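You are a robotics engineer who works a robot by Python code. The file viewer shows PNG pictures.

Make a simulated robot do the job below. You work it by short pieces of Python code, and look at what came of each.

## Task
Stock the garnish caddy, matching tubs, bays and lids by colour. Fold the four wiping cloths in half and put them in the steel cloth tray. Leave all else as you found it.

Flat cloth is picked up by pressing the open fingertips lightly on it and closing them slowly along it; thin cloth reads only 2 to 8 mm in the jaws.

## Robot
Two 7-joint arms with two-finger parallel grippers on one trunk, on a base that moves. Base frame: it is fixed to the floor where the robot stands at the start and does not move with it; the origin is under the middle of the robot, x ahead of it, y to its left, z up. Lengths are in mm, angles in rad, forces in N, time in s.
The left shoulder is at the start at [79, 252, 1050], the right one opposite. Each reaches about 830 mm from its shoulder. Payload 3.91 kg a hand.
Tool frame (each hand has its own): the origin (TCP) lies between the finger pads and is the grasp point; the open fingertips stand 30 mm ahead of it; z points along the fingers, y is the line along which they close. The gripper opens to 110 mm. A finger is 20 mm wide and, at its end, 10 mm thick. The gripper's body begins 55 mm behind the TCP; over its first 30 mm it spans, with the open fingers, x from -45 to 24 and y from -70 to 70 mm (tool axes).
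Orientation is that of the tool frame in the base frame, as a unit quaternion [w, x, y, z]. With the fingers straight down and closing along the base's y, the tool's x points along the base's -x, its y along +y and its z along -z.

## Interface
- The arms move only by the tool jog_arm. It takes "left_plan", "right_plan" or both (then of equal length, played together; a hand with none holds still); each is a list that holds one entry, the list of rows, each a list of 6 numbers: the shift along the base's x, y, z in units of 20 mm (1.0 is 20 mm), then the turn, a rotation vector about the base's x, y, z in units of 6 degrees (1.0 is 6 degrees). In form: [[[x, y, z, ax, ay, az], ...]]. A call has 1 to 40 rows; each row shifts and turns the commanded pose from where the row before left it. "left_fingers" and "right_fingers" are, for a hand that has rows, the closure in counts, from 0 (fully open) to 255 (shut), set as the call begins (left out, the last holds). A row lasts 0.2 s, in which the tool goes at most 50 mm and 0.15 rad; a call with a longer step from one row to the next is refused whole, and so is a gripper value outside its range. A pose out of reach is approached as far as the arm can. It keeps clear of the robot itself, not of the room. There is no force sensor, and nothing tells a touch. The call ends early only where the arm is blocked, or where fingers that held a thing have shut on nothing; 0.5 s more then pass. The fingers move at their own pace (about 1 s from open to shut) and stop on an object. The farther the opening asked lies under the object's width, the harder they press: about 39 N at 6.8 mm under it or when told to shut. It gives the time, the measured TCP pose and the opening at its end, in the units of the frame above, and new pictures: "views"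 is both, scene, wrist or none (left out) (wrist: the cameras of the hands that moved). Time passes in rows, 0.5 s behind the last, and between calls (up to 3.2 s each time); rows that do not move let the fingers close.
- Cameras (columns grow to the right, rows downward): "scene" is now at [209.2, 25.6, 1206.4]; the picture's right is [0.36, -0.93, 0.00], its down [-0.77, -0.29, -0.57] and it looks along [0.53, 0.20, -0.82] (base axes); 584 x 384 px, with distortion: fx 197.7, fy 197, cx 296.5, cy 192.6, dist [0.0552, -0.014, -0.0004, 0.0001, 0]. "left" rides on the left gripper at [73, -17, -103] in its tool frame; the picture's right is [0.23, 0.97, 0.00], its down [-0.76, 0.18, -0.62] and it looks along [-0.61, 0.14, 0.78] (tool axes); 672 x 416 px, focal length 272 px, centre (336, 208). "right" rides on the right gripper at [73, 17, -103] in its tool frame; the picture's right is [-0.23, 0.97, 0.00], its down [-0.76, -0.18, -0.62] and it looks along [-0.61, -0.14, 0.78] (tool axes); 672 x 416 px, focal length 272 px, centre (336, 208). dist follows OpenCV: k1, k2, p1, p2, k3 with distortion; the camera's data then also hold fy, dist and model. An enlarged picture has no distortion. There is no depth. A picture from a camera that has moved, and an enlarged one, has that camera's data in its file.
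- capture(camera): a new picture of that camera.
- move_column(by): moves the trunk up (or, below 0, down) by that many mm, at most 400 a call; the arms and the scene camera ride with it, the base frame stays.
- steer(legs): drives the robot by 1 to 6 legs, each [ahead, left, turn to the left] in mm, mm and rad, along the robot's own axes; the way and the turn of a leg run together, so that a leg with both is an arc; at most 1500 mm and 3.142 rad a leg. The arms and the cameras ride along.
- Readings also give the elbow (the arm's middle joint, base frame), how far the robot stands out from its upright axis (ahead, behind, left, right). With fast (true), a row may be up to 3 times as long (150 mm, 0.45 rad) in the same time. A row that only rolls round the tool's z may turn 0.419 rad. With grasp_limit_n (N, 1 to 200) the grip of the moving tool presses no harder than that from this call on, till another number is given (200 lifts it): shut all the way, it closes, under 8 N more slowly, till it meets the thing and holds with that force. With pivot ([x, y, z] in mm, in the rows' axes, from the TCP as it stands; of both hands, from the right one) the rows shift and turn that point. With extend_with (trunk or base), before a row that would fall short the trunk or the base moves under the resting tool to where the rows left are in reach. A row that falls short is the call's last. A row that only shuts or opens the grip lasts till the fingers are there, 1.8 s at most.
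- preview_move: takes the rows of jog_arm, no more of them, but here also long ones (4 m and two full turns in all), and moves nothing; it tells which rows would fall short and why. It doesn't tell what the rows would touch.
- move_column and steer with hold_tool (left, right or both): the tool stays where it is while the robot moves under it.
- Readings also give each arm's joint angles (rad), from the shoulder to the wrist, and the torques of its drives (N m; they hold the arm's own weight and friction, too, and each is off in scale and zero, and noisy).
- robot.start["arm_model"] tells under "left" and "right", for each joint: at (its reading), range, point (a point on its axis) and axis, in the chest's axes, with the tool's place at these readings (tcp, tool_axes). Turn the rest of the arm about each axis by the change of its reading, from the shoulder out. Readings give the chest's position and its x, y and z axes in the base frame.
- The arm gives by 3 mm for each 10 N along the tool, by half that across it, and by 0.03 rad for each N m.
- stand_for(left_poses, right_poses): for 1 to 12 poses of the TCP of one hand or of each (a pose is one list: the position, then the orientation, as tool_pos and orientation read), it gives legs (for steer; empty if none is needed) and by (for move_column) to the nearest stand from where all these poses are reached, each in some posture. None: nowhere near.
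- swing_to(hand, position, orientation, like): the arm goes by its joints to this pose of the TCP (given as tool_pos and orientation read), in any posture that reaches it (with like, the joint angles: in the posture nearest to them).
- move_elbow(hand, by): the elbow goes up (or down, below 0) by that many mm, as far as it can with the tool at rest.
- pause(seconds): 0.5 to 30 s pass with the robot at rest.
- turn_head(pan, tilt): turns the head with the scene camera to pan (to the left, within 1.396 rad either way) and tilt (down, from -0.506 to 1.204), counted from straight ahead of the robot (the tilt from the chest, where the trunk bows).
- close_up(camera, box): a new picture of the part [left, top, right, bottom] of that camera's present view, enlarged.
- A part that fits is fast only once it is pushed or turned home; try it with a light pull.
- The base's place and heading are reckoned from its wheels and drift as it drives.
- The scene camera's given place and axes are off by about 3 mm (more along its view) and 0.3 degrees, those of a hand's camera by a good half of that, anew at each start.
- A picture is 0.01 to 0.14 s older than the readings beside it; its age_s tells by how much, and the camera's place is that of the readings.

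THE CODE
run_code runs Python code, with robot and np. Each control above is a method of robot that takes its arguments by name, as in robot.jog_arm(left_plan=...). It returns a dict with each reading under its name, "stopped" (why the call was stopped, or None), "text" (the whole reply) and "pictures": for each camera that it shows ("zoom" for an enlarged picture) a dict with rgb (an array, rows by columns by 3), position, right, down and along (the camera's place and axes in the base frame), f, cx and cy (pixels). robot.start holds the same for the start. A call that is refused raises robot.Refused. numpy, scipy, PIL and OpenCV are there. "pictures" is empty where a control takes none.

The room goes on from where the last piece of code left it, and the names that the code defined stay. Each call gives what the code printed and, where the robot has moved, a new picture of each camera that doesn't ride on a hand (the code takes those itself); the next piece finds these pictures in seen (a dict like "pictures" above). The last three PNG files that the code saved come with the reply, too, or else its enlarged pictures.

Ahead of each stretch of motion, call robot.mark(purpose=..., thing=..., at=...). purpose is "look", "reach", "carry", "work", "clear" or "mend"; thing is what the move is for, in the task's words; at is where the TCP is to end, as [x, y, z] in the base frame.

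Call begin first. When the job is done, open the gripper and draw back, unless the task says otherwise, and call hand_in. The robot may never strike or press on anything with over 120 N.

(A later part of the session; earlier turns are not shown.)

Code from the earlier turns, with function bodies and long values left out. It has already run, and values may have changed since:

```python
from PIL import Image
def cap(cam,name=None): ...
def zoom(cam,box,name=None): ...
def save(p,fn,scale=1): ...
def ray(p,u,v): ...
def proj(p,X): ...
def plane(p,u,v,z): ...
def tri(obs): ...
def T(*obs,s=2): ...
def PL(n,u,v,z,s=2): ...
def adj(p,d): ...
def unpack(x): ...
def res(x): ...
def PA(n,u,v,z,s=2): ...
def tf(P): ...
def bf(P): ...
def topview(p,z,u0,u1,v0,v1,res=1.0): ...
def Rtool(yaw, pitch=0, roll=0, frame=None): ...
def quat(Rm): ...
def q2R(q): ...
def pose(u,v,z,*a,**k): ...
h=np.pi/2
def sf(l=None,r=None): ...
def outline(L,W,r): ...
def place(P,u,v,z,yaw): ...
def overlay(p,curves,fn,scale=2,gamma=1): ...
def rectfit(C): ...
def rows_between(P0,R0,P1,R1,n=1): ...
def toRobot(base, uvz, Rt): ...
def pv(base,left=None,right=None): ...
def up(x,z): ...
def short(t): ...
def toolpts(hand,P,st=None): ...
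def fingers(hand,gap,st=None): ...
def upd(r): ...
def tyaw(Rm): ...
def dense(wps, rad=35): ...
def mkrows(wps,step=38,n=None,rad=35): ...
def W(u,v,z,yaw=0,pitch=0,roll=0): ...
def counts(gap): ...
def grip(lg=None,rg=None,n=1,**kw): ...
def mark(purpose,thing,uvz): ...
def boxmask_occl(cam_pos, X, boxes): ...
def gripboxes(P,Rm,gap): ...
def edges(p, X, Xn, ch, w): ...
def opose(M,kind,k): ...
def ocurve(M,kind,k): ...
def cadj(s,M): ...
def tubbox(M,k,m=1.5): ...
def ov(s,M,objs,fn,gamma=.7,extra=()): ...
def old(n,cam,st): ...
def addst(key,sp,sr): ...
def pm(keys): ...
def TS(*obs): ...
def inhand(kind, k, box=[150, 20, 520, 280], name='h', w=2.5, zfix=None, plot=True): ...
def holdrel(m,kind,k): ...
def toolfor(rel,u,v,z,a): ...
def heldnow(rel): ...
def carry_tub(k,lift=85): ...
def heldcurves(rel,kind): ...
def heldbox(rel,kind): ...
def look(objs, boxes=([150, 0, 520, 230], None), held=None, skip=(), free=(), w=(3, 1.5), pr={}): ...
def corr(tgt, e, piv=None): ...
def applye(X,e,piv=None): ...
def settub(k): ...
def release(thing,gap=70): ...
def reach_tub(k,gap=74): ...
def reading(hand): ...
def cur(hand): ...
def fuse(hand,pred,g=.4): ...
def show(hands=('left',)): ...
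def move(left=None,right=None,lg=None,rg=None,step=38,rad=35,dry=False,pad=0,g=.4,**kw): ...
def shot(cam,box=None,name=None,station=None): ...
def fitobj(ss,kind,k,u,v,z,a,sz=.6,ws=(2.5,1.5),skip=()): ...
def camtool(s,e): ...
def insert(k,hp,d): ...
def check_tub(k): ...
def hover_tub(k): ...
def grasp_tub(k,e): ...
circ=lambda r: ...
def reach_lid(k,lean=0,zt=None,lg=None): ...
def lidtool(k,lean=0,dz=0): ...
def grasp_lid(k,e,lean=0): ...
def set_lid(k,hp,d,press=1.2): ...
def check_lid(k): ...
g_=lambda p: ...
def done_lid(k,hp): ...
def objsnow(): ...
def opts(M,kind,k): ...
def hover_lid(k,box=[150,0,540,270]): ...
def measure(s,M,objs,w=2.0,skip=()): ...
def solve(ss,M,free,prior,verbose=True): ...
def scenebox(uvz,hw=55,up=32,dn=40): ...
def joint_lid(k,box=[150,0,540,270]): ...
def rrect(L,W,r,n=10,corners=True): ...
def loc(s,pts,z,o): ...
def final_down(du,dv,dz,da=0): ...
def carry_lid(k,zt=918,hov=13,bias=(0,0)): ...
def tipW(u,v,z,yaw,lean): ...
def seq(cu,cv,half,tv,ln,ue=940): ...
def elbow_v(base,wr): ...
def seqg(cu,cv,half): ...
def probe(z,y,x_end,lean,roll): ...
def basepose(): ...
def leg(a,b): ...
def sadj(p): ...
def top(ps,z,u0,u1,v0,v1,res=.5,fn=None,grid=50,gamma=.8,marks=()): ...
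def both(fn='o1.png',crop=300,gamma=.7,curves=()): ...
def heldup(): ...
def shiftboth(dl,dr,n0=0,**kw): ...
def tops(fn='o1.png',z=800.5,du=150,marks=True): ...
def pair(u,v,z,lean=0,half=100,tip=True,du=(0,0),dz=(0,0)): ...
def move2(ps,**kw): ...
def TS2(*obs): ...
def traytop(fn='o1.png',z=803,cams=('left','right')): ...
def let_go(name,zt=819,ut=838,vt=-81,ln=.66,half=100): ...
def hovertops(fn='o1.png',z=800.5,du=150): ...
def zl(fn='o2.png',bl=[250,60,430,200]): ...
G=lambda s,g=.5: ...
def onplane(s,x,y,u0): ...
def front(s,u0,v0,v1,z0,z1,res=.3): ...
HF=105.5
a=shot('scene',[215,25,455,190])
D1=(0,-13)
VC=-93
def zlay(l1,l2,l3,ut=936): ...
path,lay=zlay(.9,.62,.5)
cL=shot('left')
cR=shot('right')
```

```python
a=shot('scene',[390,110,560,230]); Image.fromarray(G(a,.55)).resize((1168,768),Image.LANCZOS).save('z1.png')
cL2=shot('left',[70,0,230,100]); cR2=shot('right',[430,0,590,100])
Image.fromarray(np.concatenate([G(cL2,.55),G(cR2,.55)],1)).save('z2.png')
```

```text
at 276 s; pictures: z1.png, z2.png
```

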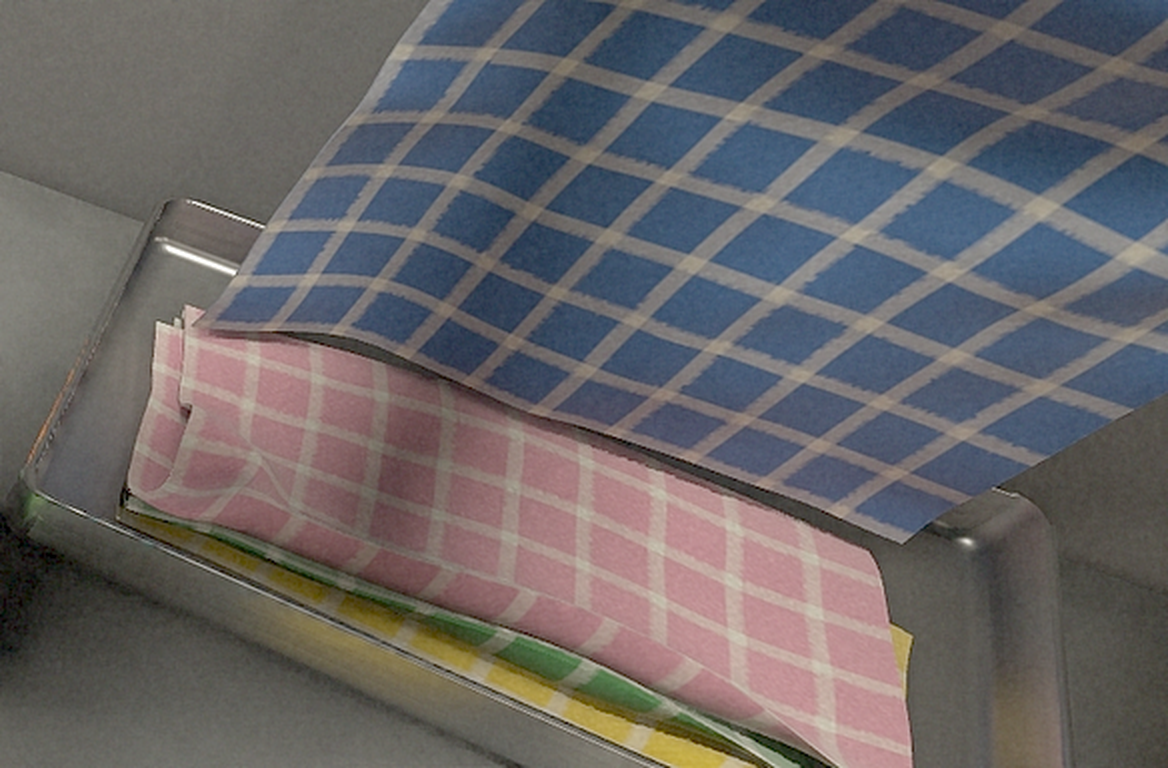

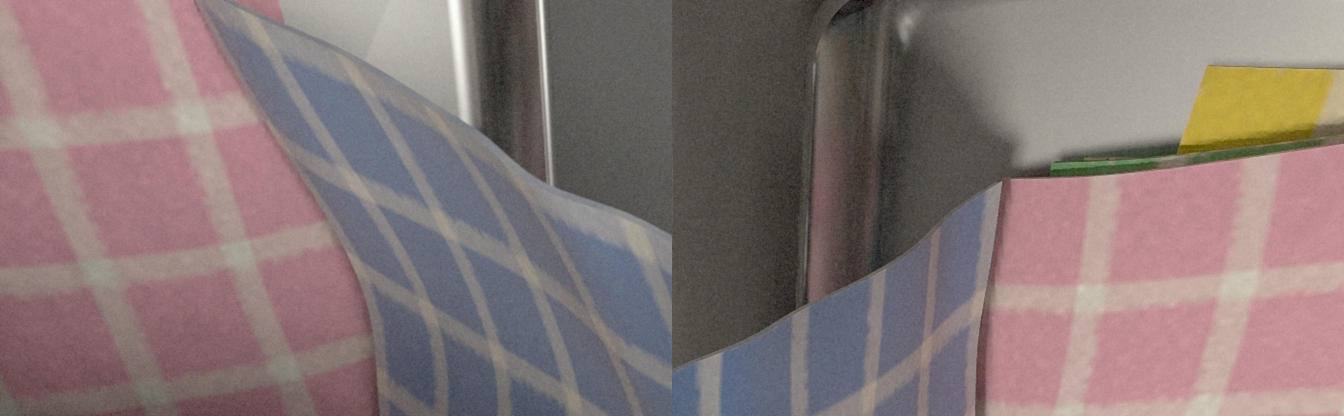

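```python
print('bottom L',TS2((a,192,330,2),(cL2,195,0,1)))
print('bottom R',TS2((a,903,543,2),(cR2,1003-672,180,1)))
print('pink far R',TS2((a,870,549,2),(cR2,1006-672,179,1)))
print('pink row1 R',TS2((a,812,566,2),(cR2,1093-672,297,1)))
```

```text
bottom L (array([925.9,  40.8, 809.9]), [0.6, 0.6])
bottom R (array([ 947.9, -203.5,  818.6]), [1.6, 1.6])
pink far R (array([ 952. , -201.1,  808.1]), [1.8, 1.8])
pink row1 R (array([ 928.3, -180. ,  812. ]), [3.0, 3.0])
at 276 s; pictures: none, as the robot has not moved
```

```python
mark('work','blue wiping cloth',[897,12,862])
D2=(0,-18)
move2([pair(946,VC,1041,.9,half=HF,dz=D2),pair(936,VC,1031,.88,half=HF,dz=D2),pair(916,VC,1016,.84,half=HF,dz=D2),pair(880,VC,981,.75,half=HF,dz=D2),pair(824,VC,921,.62,half=HF,dz=D2)],step=15,rad=8)
both('z1.png',gamma=.55); traytop('z2.png',z=811)
```

```text
left t=279.3 uvz [806.9  12.9 945.2] rotvec [0.487, -0.488, -1.516] gap 2.5 elbow [ 608.  308. 1078.] tq [18.53, 1.74, 7.99, -1.22, -0.67, 0.23]
right t=279.3 uvz [ 806.2 -198.3  927.4] rotvec [-0.484, -0.49, 1.515] gap 2.5 elbow [ 564. -477. 1067.] tq [11.75, -1.65, 7.66, -0.96, -0.49, 0.24]
at 279 s; pictures: scene, z1.png, z2.png
```

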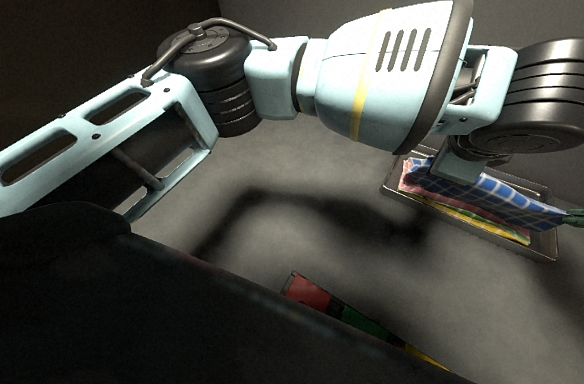

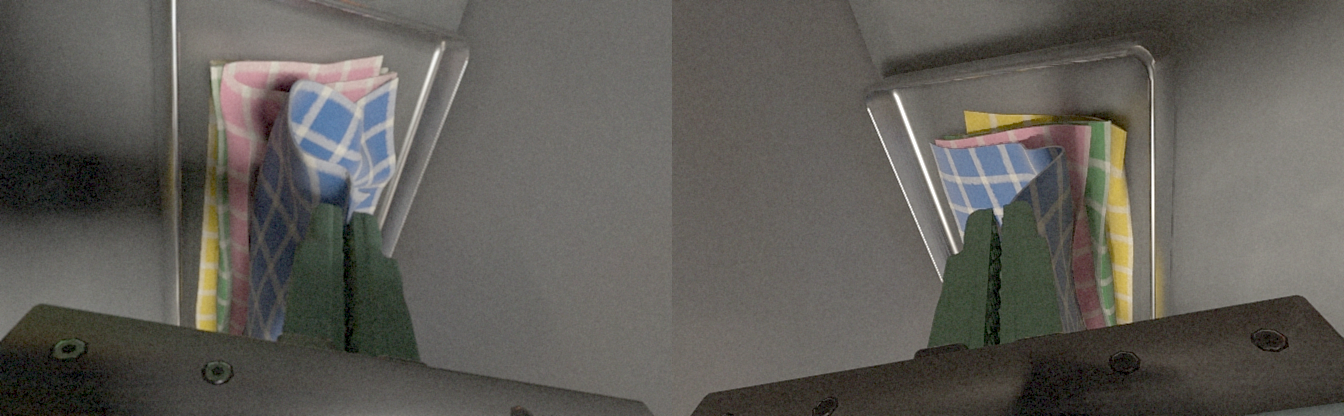

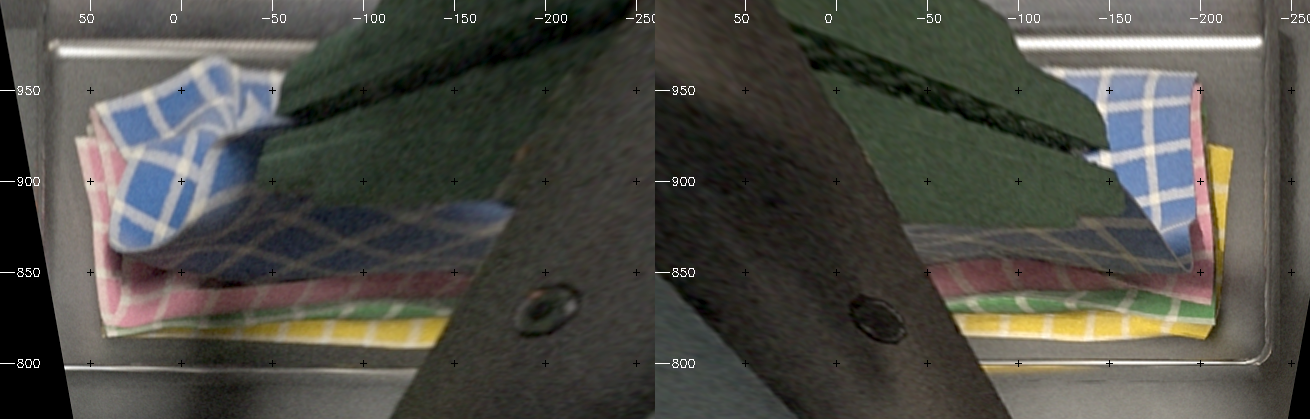

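```python
cL2=shot('left',[230,30,420,170]); Image.fromarray(G(cL2,.6)).resize((1344,832),Image.LANCZOS).save('z1.png')
a=shot('scene',[390,140,530,240]); Image.fromarray(G(a,.55)).resize((1168,768),Image.LANCZOS).save('z2.png')
```

```text
at 279 s; pictures: z1.png, z2.png
```

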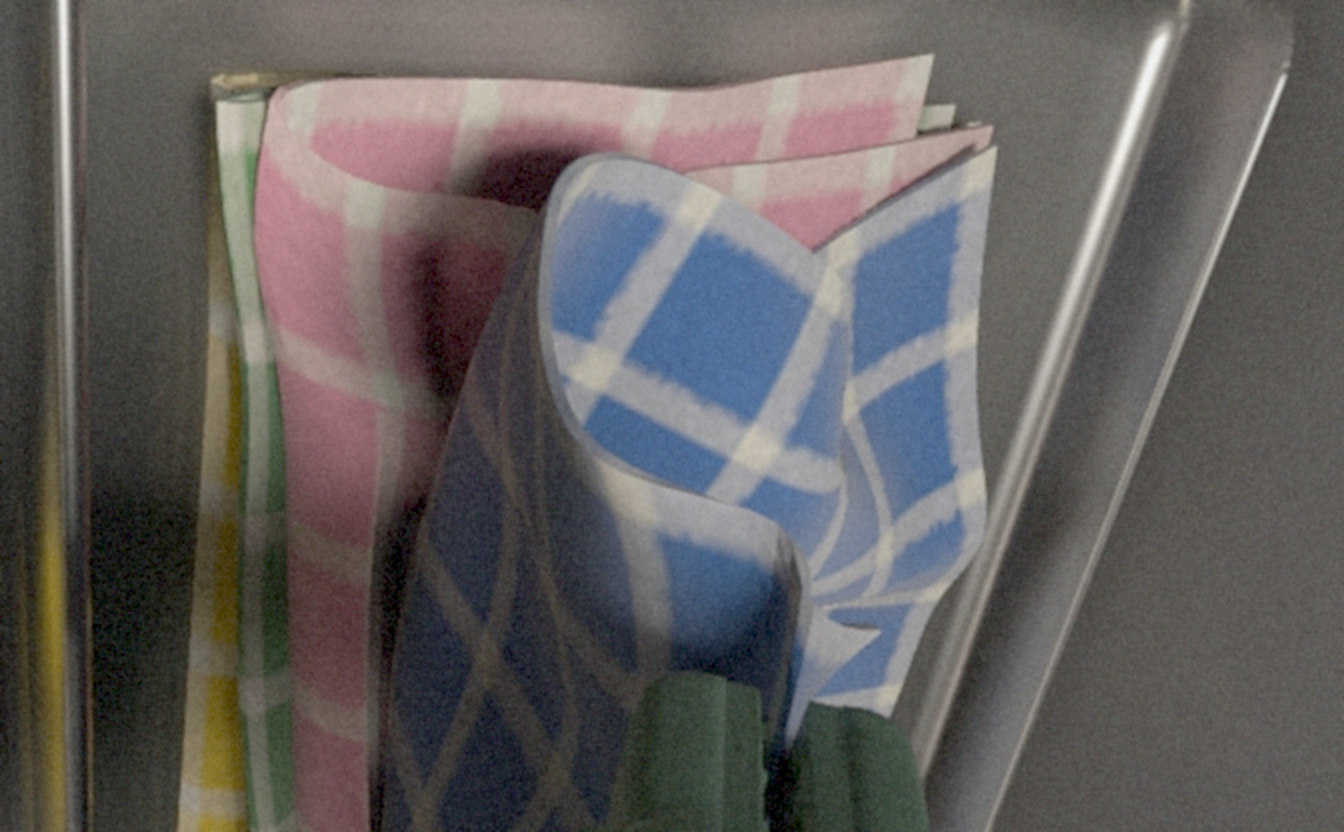

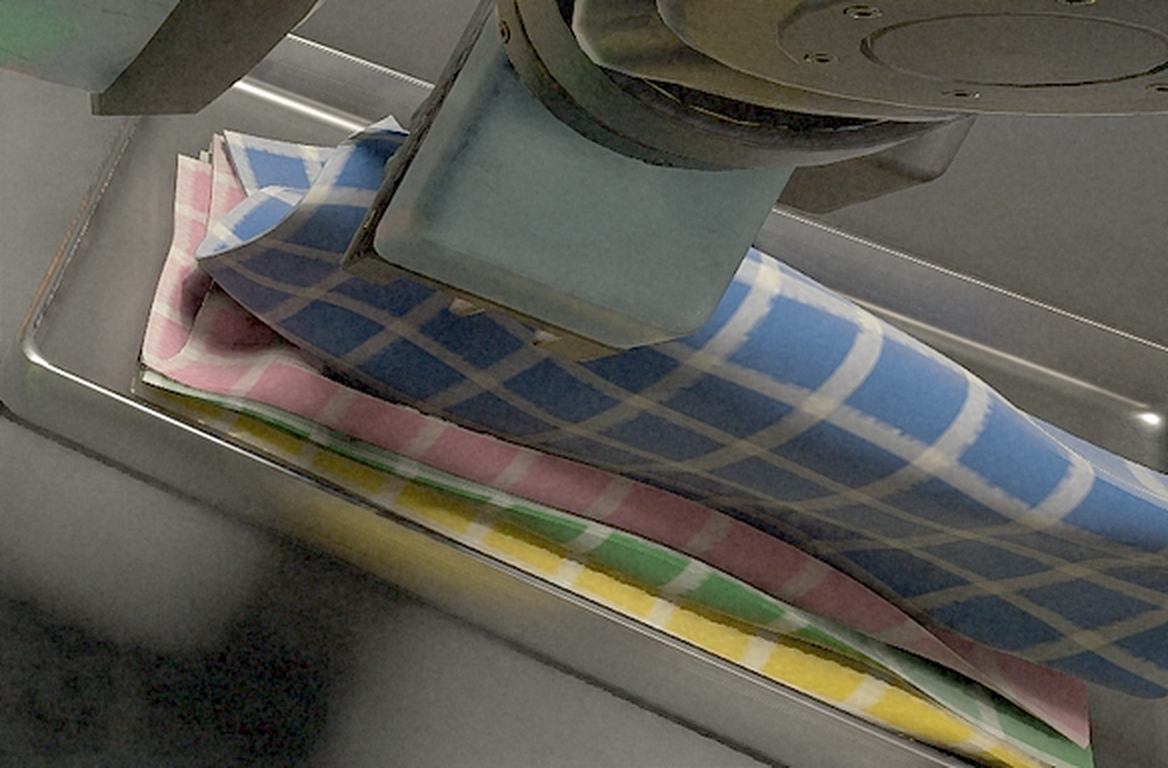

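```python
mark('mend','blue wiping cloth',[797,12,955])
D2=(0,-21)
move2([pair(848,VC,974,.68,half=HF,dz=D2),pair(836,VC,957,.65,half=HF,dz=D2),pair(812,VC,930,.6,half=HF,dz=D2)],step=14,rad=8)
both('z1.png',gamma=.55); traytop('z2.png',z=811)
```

```text
left t=281.8 uvz [795.6  12.4 954.1] rotvec [0.468, -0.469, -1.52] gap 2.5 elbow [ 607.  310. 1086.] tq [18.68, 1.82, 8.67, -1.71, -0.48, 0.36]
right t=281.8 uvz [ 794.4 -198.4  933.9] rotvec [-0.47, -0.472, 1.52] gap 2.5 elbow [ 560. -479. 1072.] tq [10.83, -1.8, 7.64, -0.8, -0.64, 0.18]
at 282 s; pictures: scene, z1.png, z2.png
```

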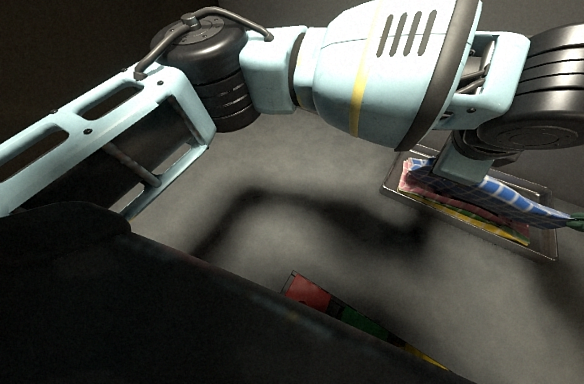

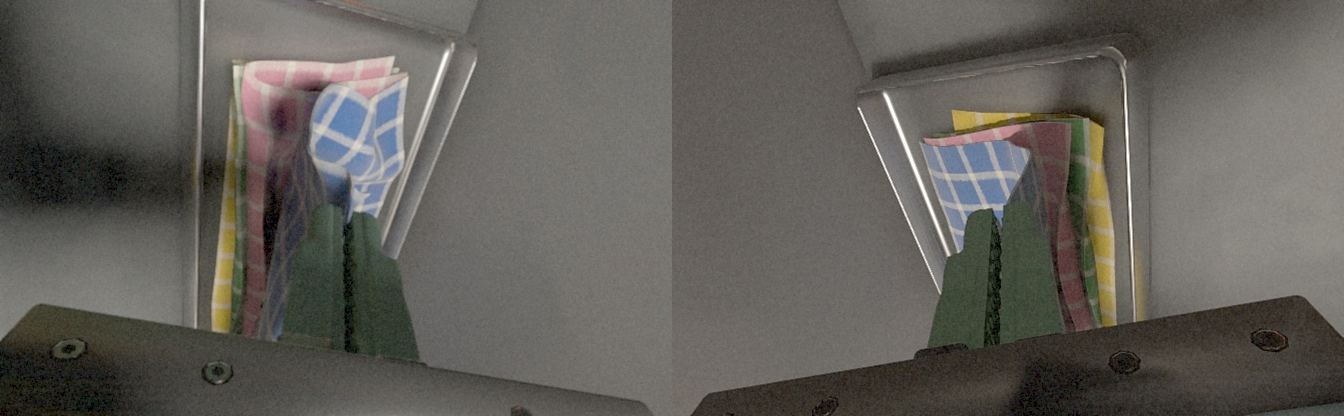

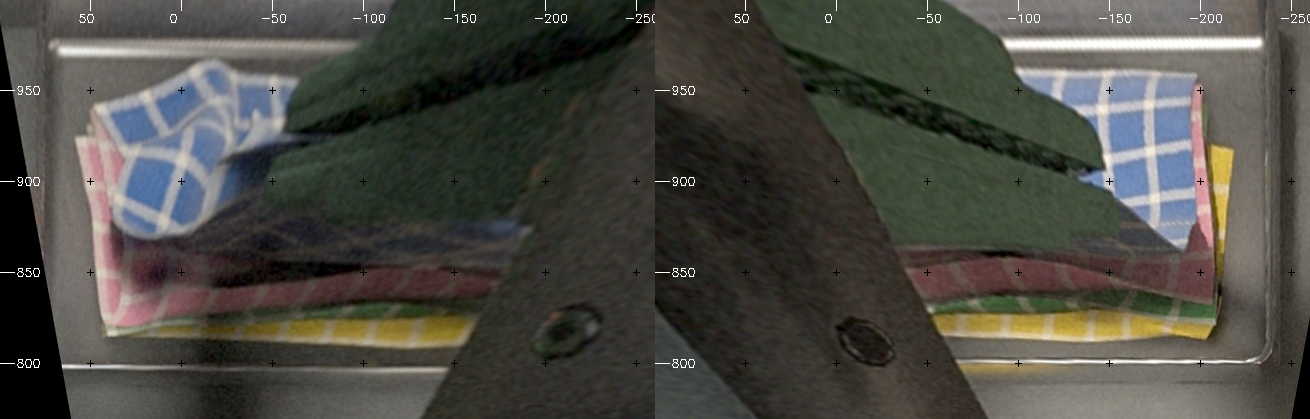

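```python
mark('mend','blue wiping cloth',[824,12,1020])
move2([pair(832,VC,966,.65,half=HF,dz=D2),pair(843,VC,998,.7,half=HF,dz=D2)],step=14,rad=8)
both('z1.png',gamma=.55); traytop('z2.png',z=811)
a=shot('scene',[390,110,560,230]); Image.fromarray(G(a,.55)).resize((1168,768),Image.LANCZOS).save('z3.png')
```

```text
left t=283.8 uvz [ 823.8   12.2 1021. ] rotvec [0.548, -0.549, -1.504] gap 2.5 elbow [ 603.  300. 1117.] tq [18.49, 3.11, 8.28, -1.66, -0.64, 0.29]
right t=283.8 uvz [ 824.4 -198.2  999.9] rotvec [-0.548, -0.544, 1.505] gap 2.5 elbow [ 570. -471. 1087.] tq [11.86, -2.89, 7.38, -1.2, -0.67, 0.33]
at 284 s; pictures: scene, z1.png, z2.png, z3.png
```

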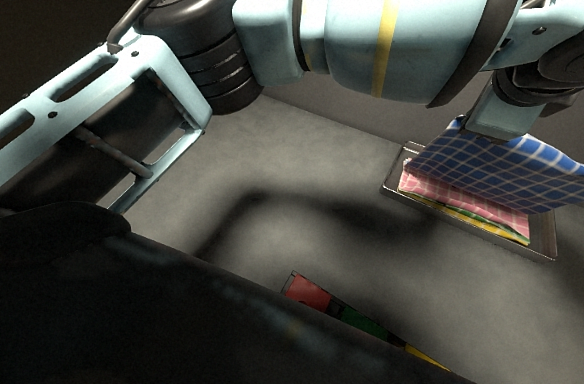

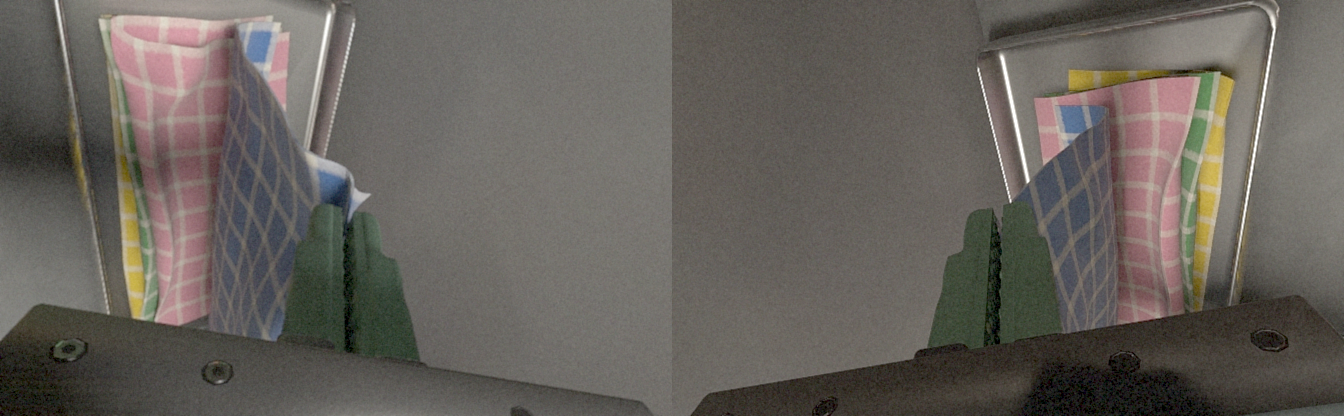

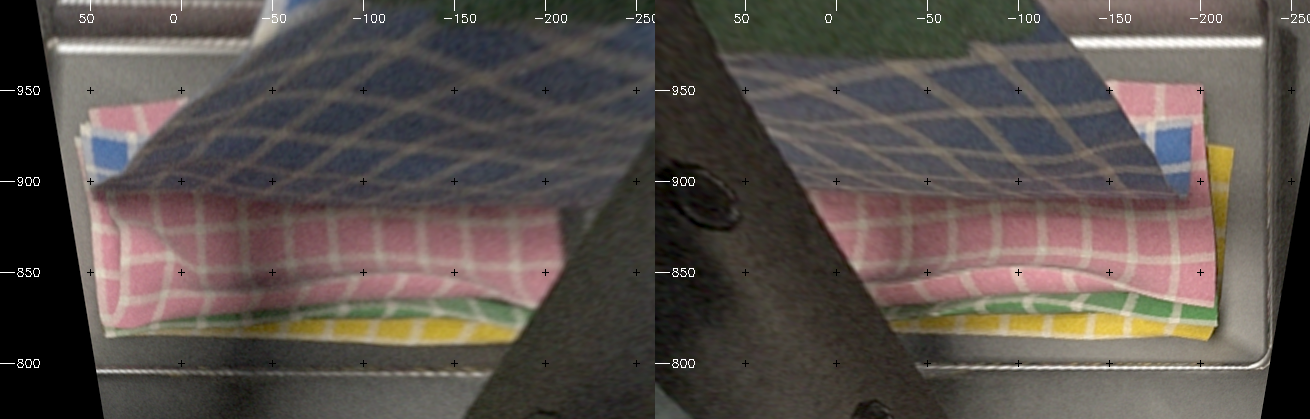

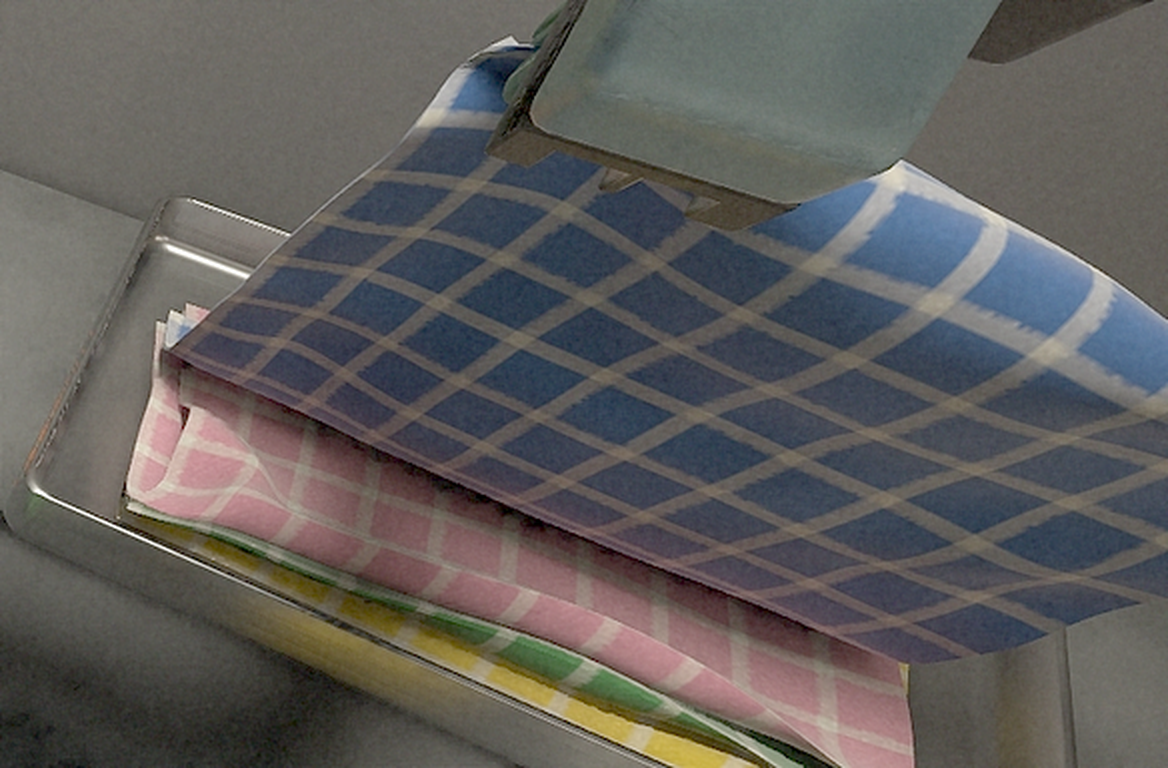

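```python
mark('work','blue wiping cloth',[887,24,866])
p=[pair(826,VC+2,970,.66,half=HF,dz=D2),pair(812,VC+4,945,.62,half=HF,dz=D2),pair(808,VC+6,922,.58,half=HF,dz=(0,-16)),pair(836,VC+9,906,.54,half=HF,dz=(0,-10),du=(0,-3)),pair(873,VC+11,875,.5,half=HF,dz=(0,-3),du=(0,-6)),pair(901,VC+12,840,.5,half=HF,dz=(0,3),du=(0,-7))]
move2(p,step=14,rad=10)
both('z1.png',gamma=.55); traytop('z2.png',z=812)
a=shot('scene',[390,140,560,260]); Image.fromarray(G(a,.55)).resize((1168,768),Image.LANCZOS).save('z3.png')
```

```text
left t=287.8 uvz [886.5  24.4 866.2] rotvec [0.396, -0.395, -1.529] gap 2.5 elbow [ 609.  271. 1036.] tq [20.35, 0.86, 6.8, -0.74, -0.35, 0.43]
right t=287.8 uvz [ 879.4 -186.7  869.8] rotvec [-0.398, -0.399, 1.535] gap 2.5 elbow [ 611. -439. 1059.] tq [14.36, -1.27, 8.06, -0.13, -0.51, 0.36]
at 288 s; pictures: scene, z1.png, z2.png, z3.png
```

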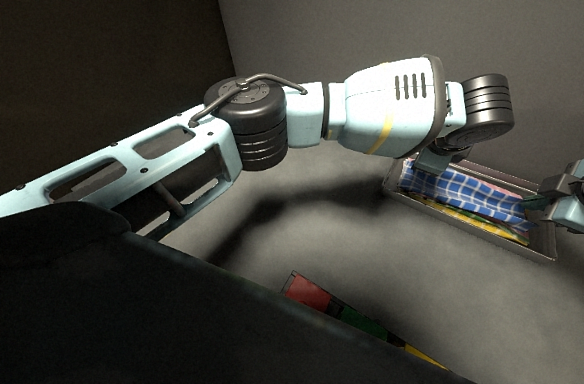

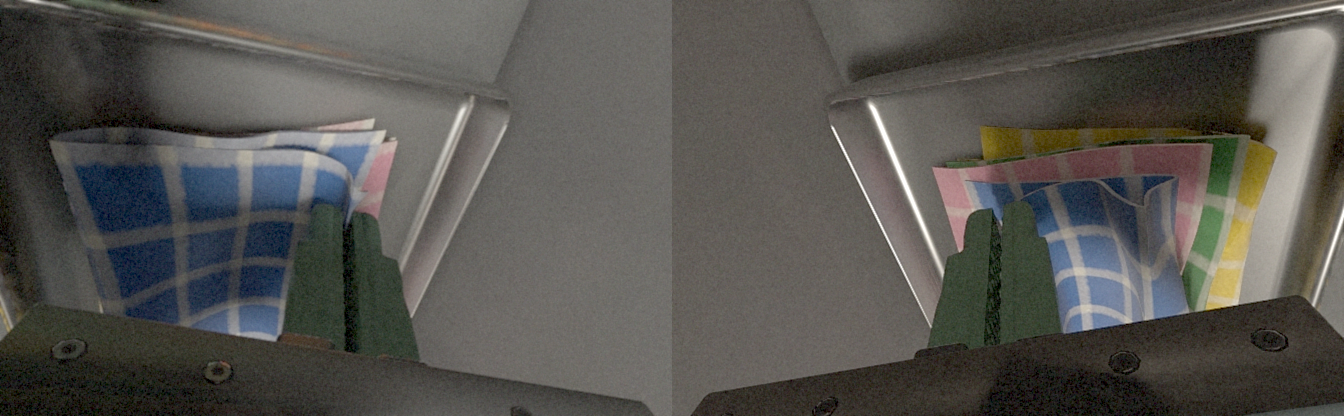

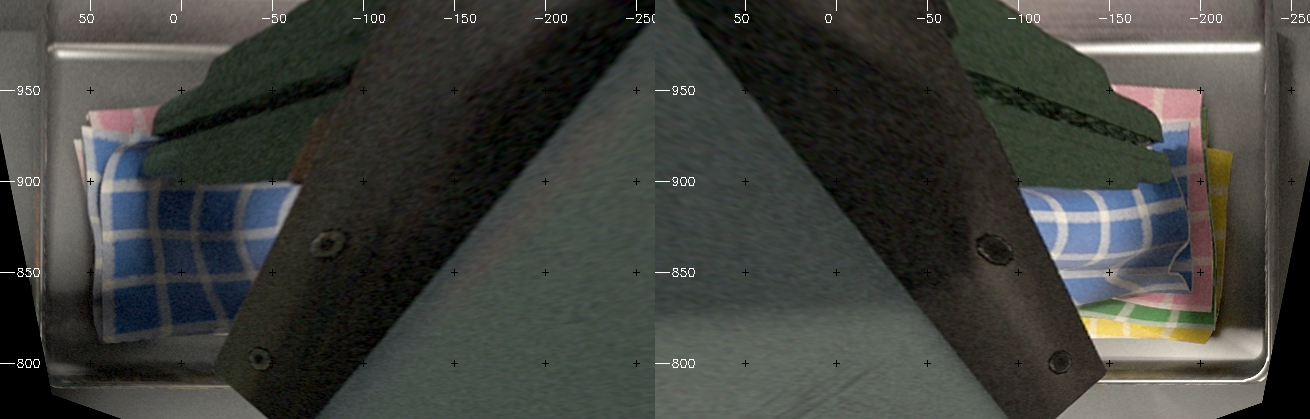

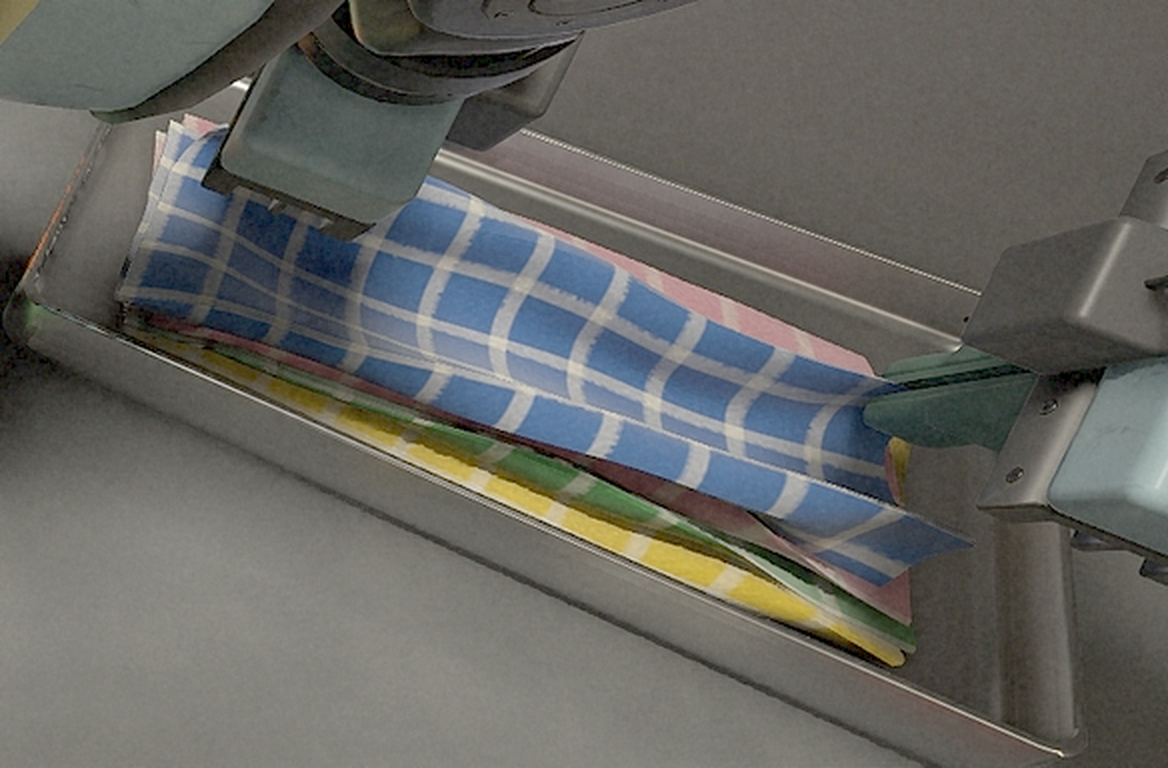

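```python
cR=shot('right',[100,0,572,292]); print('ridge tip',TS2((a,972,545,2),(cR,473,204,1)),TS2((a,972,545,2),(cR,425,180,1)))
mark('clear','blue wiping cloth',[880,24,880])
grip(lg=30,rg=30)
both('z1.png',gamma=.55)
a=shot('scene',[390,140,560,260]); Image.fromarray(G(a,.55)).resize((1168,768),Image.LANCZOS).save('z3.png')
```

```text
ridge tip (array([ 840.9, -202.1,  844. ]), [1.3, 1.3]) (array([ 854. , -208.4,  836.4]), [5.0, 5.0])
left t=288.4 uvz [886.4  24.3 865.9] rotvec [0.395, -0.393, -1.532] gap 30.6 elbow [ 609.  271. 1035.] tq [20.68, 0.89, 7.0, -0.57, -0.44, 0.4]
right t=288.4 uvz [ 879.5 -186.6  869.6] rotvec [-0.396, -0.387, 1.537] gap 30.2 elbow [ 611. -437. 1059.] tq [15.16, -1.69, 8.23, -0.16, -0.36, 0.28]
at 288 s; pictures: scene, z1.png, z3.png
```

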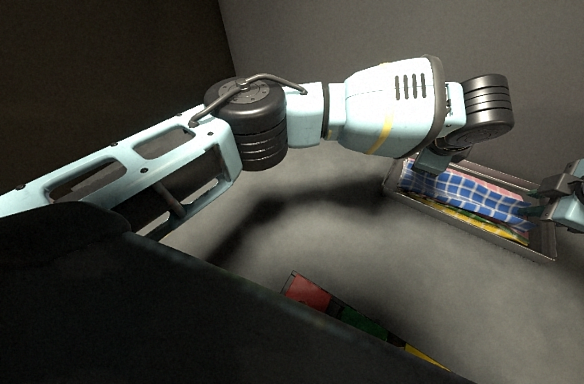

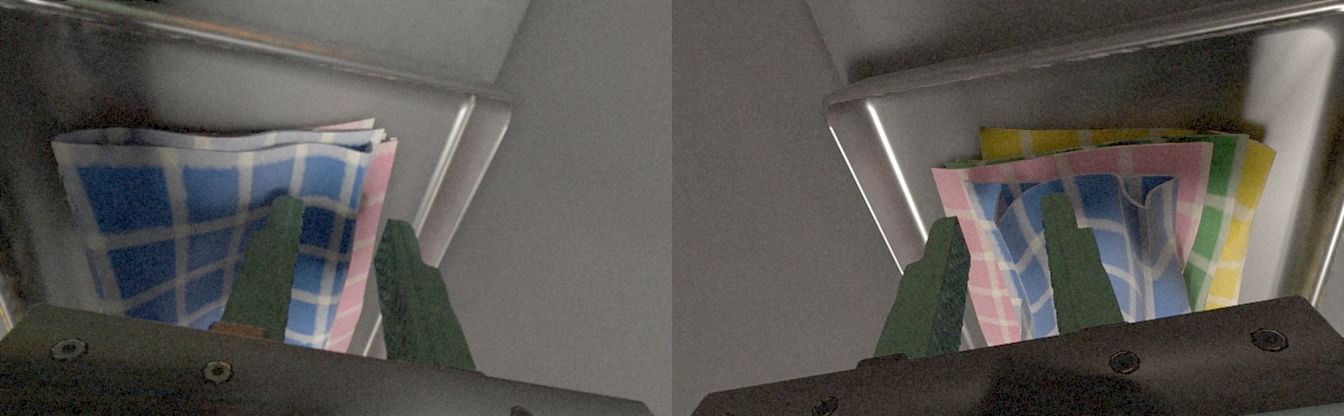

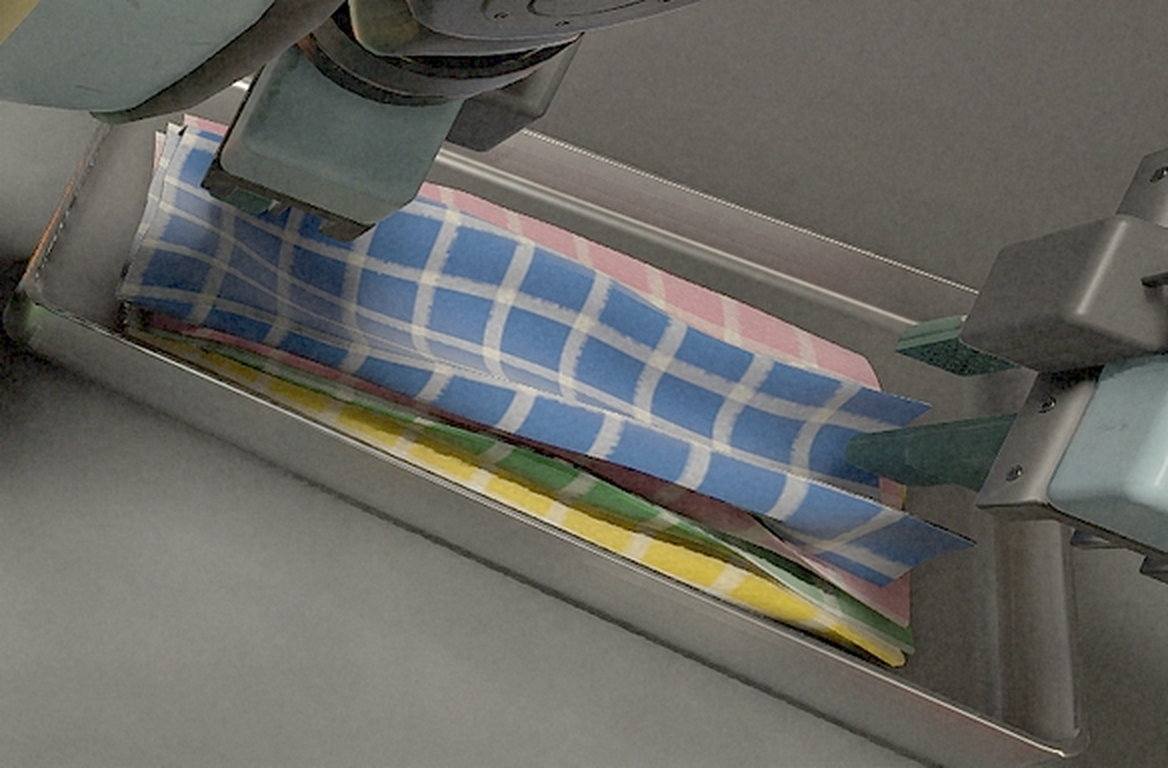

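```python
cR=shot('right',[250,90,500,230]); Image.fromarray(G(cR,.55)).resize((1344,832),Image.LANCZOS).save('z1.png')
cR0=shot('right',[100,0,572,292])
print('corner',TS2((a,930,405,2),(cR0,326,222,1)))
print('ridge foot',TS2((a,885,586,2),(cR0,505,177,1)))
P,Rm=reading('right')
for s_ in(-1,1):
    print([tf(P+30*Rm[:,2]+s_*d_*Rm[:,1]).round(1) for d_ in(15,25)])
```

```text
corner (array([ 895.2, -192.6,  843.4]), [1.2, 1.2])
ridge foot (array([ 836.5, -198.6,  818.4]), [1.6, 1.6])
[array([ 907.1, -186.7,  850.4]), array([ 915.9, -186.7,  855.2])]
[array([ 880.7, -186.8,  836.1]), array([ 872. , -186.8,  831.3])]
at 288 s; pictures: z1.png
```

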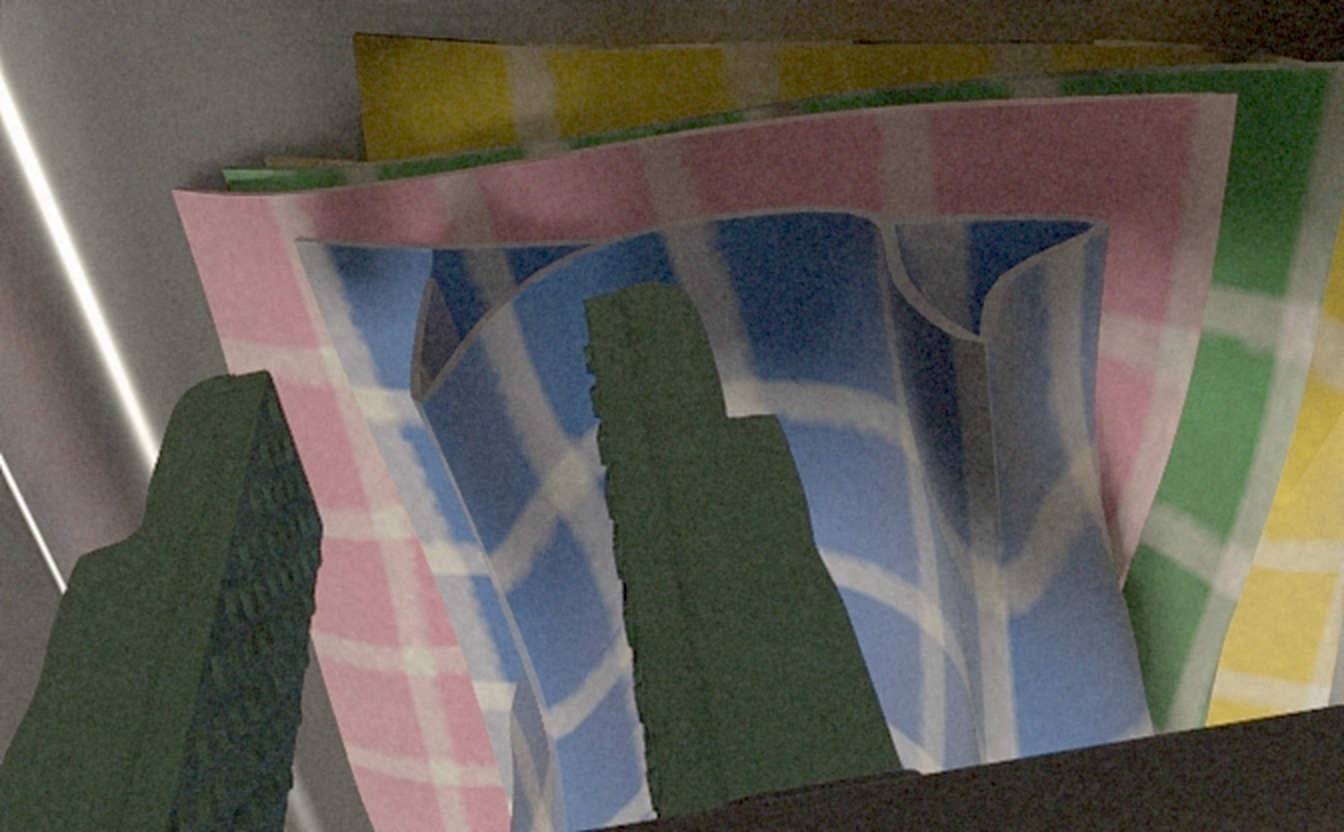

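```python
mark('work','blue wiping cloth',[824,-187,866])
Pr,Rr_=cur('right'); q=tf(Pr); print(q)
rp=[(bf([q[0]-30,q[1],q[2]+1]),Rr_),(bf([q[0]-56,q[1],q[2]-4]),Rr_)]
lp=[W(874,26,905,-h,.5),W(760,210,975,-h,.35)]
move(left=lp,right=rp,step=26,rad=10)
cR=shot('right',[200,40,560,260]); Image.fromarray(G(cR,.55)).resize((1344,832),Image.LANCZOS).save('z1.png')
a=shot('scene',[390,140,560,260]); Image.fromarray(G(a,.55)).resize((1168,768),Image.LANCZOS).save('z3.png')
```

```text
[ 879.53 -186.57  869.52]
left t=291.3 uvz [760.  209.9 975.9] rotvec [0.273, -0.275, -1.554] gap 30.6 elbow [ 552.  474. 1084.] tq [18.91, 1.15, 7.8, -1.77, -0.31, 0.23]
right t=291.3 uvz [ 823.1 -185.7  865.9] rotvec [-0.397, -0.39, 1.536] gap 30.2 elbow [ 589. -458. 1057.] tq [12.88, -0.84, 7.95, -0.06, -0.46, 0.26]
at 291 s; pictures: scene, z1.png, z3.png
```

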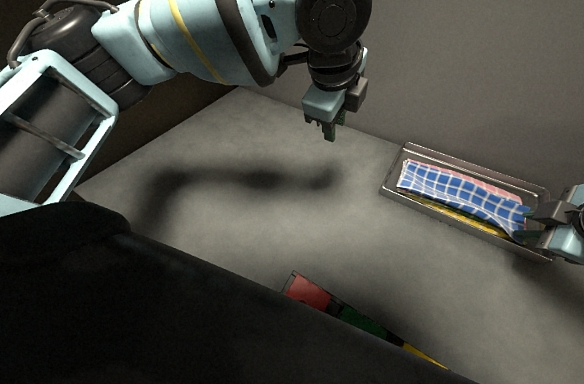

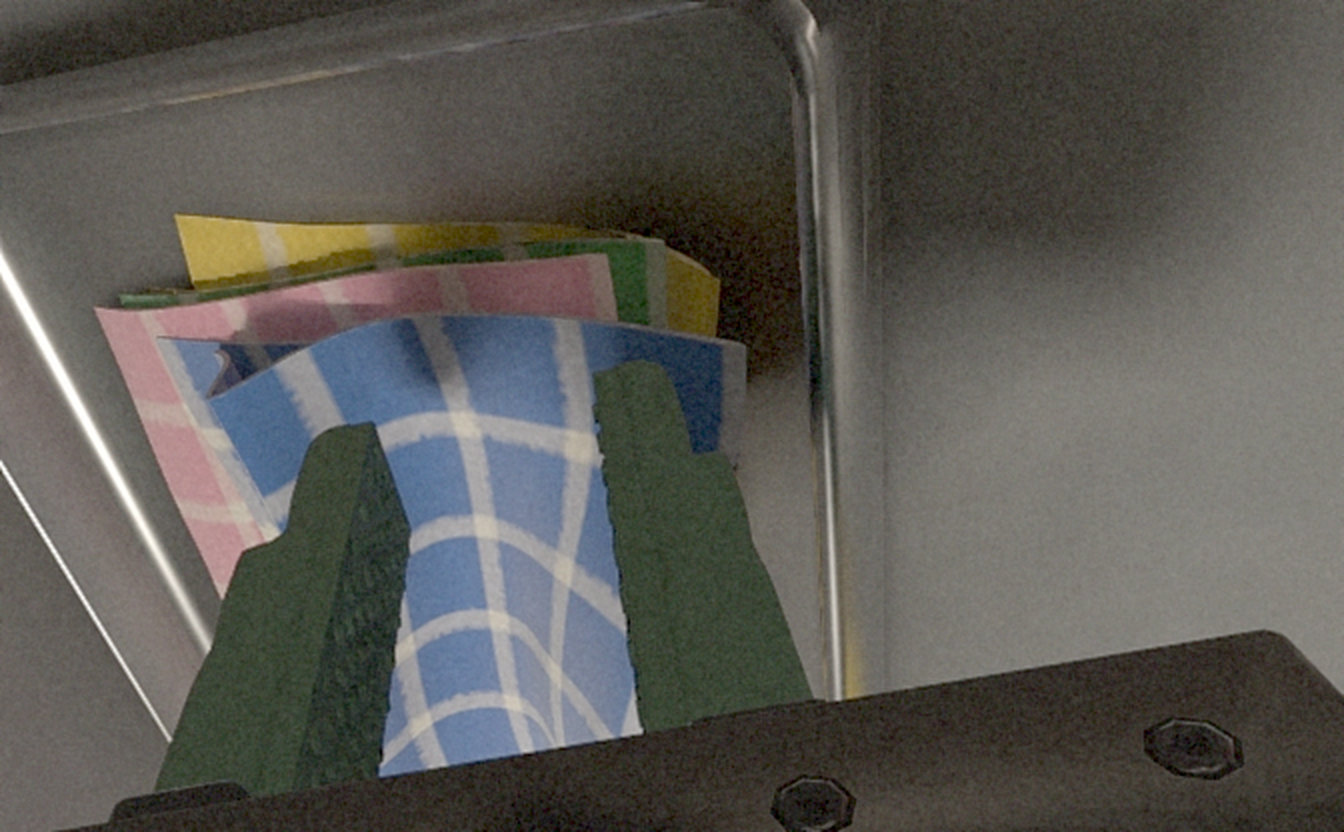

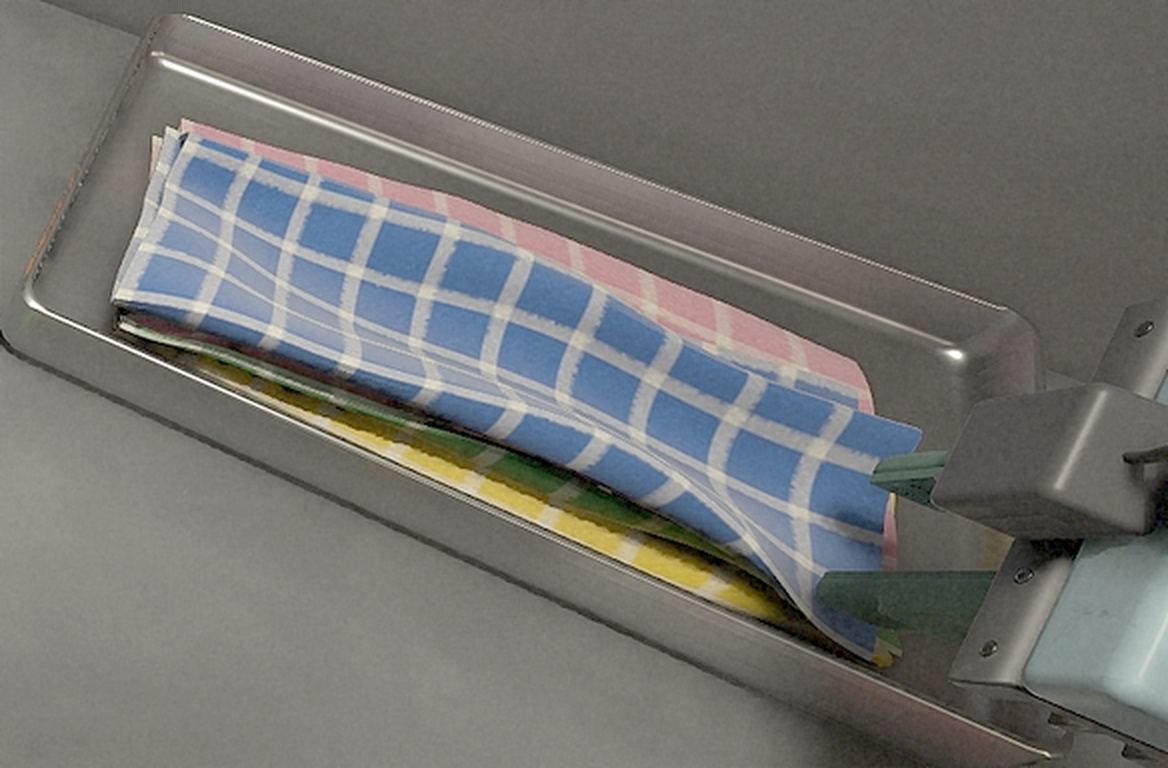

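```python
print('crest end',TS2((a,921,431,2),(cR,208,398,2)))
print('row2 end',TS2((a,897,476,2),(cR,297,357,2)))
print('bottom corner',TS2((a,868,398,2),(cR,160,338,2)))
print('row3 col9',TS2((a,803,523,2),(cR,466,426,2)))
print('row4 col9',TS2((a,803,578,2),(cR,578,441,2)))
c2=shot('right',[235,105,335,205]); Image.fromarray(G(c2,.5)).resize((1344,832),Image.LANCZOS).save('z1.png')
a2=shot('scene',[480,180,545,230]); Image.fromarray(G(a2,.55)).resize((1168,768),Image.LANCZOS).save('z2.png')
```

```text
crest end (array([ 890.9, -197. ,  839.8]), [1.9, 1.9])
row2 end (array([ 879.4, -198.9,  828.3]), [1.9, 1.9])
bottom corner (array([ 922.6, -197.8,  818.7]), [2.1, 2.1])
row3 col9 (array([ 856.3, -181.1,  816.6]), [3.4, 3.4])
row4 col9 (array([ 832.9, -180.8,  817.9]), [4.4, 4.4])
at 291 s; pictures: z1.png, z2.png
```

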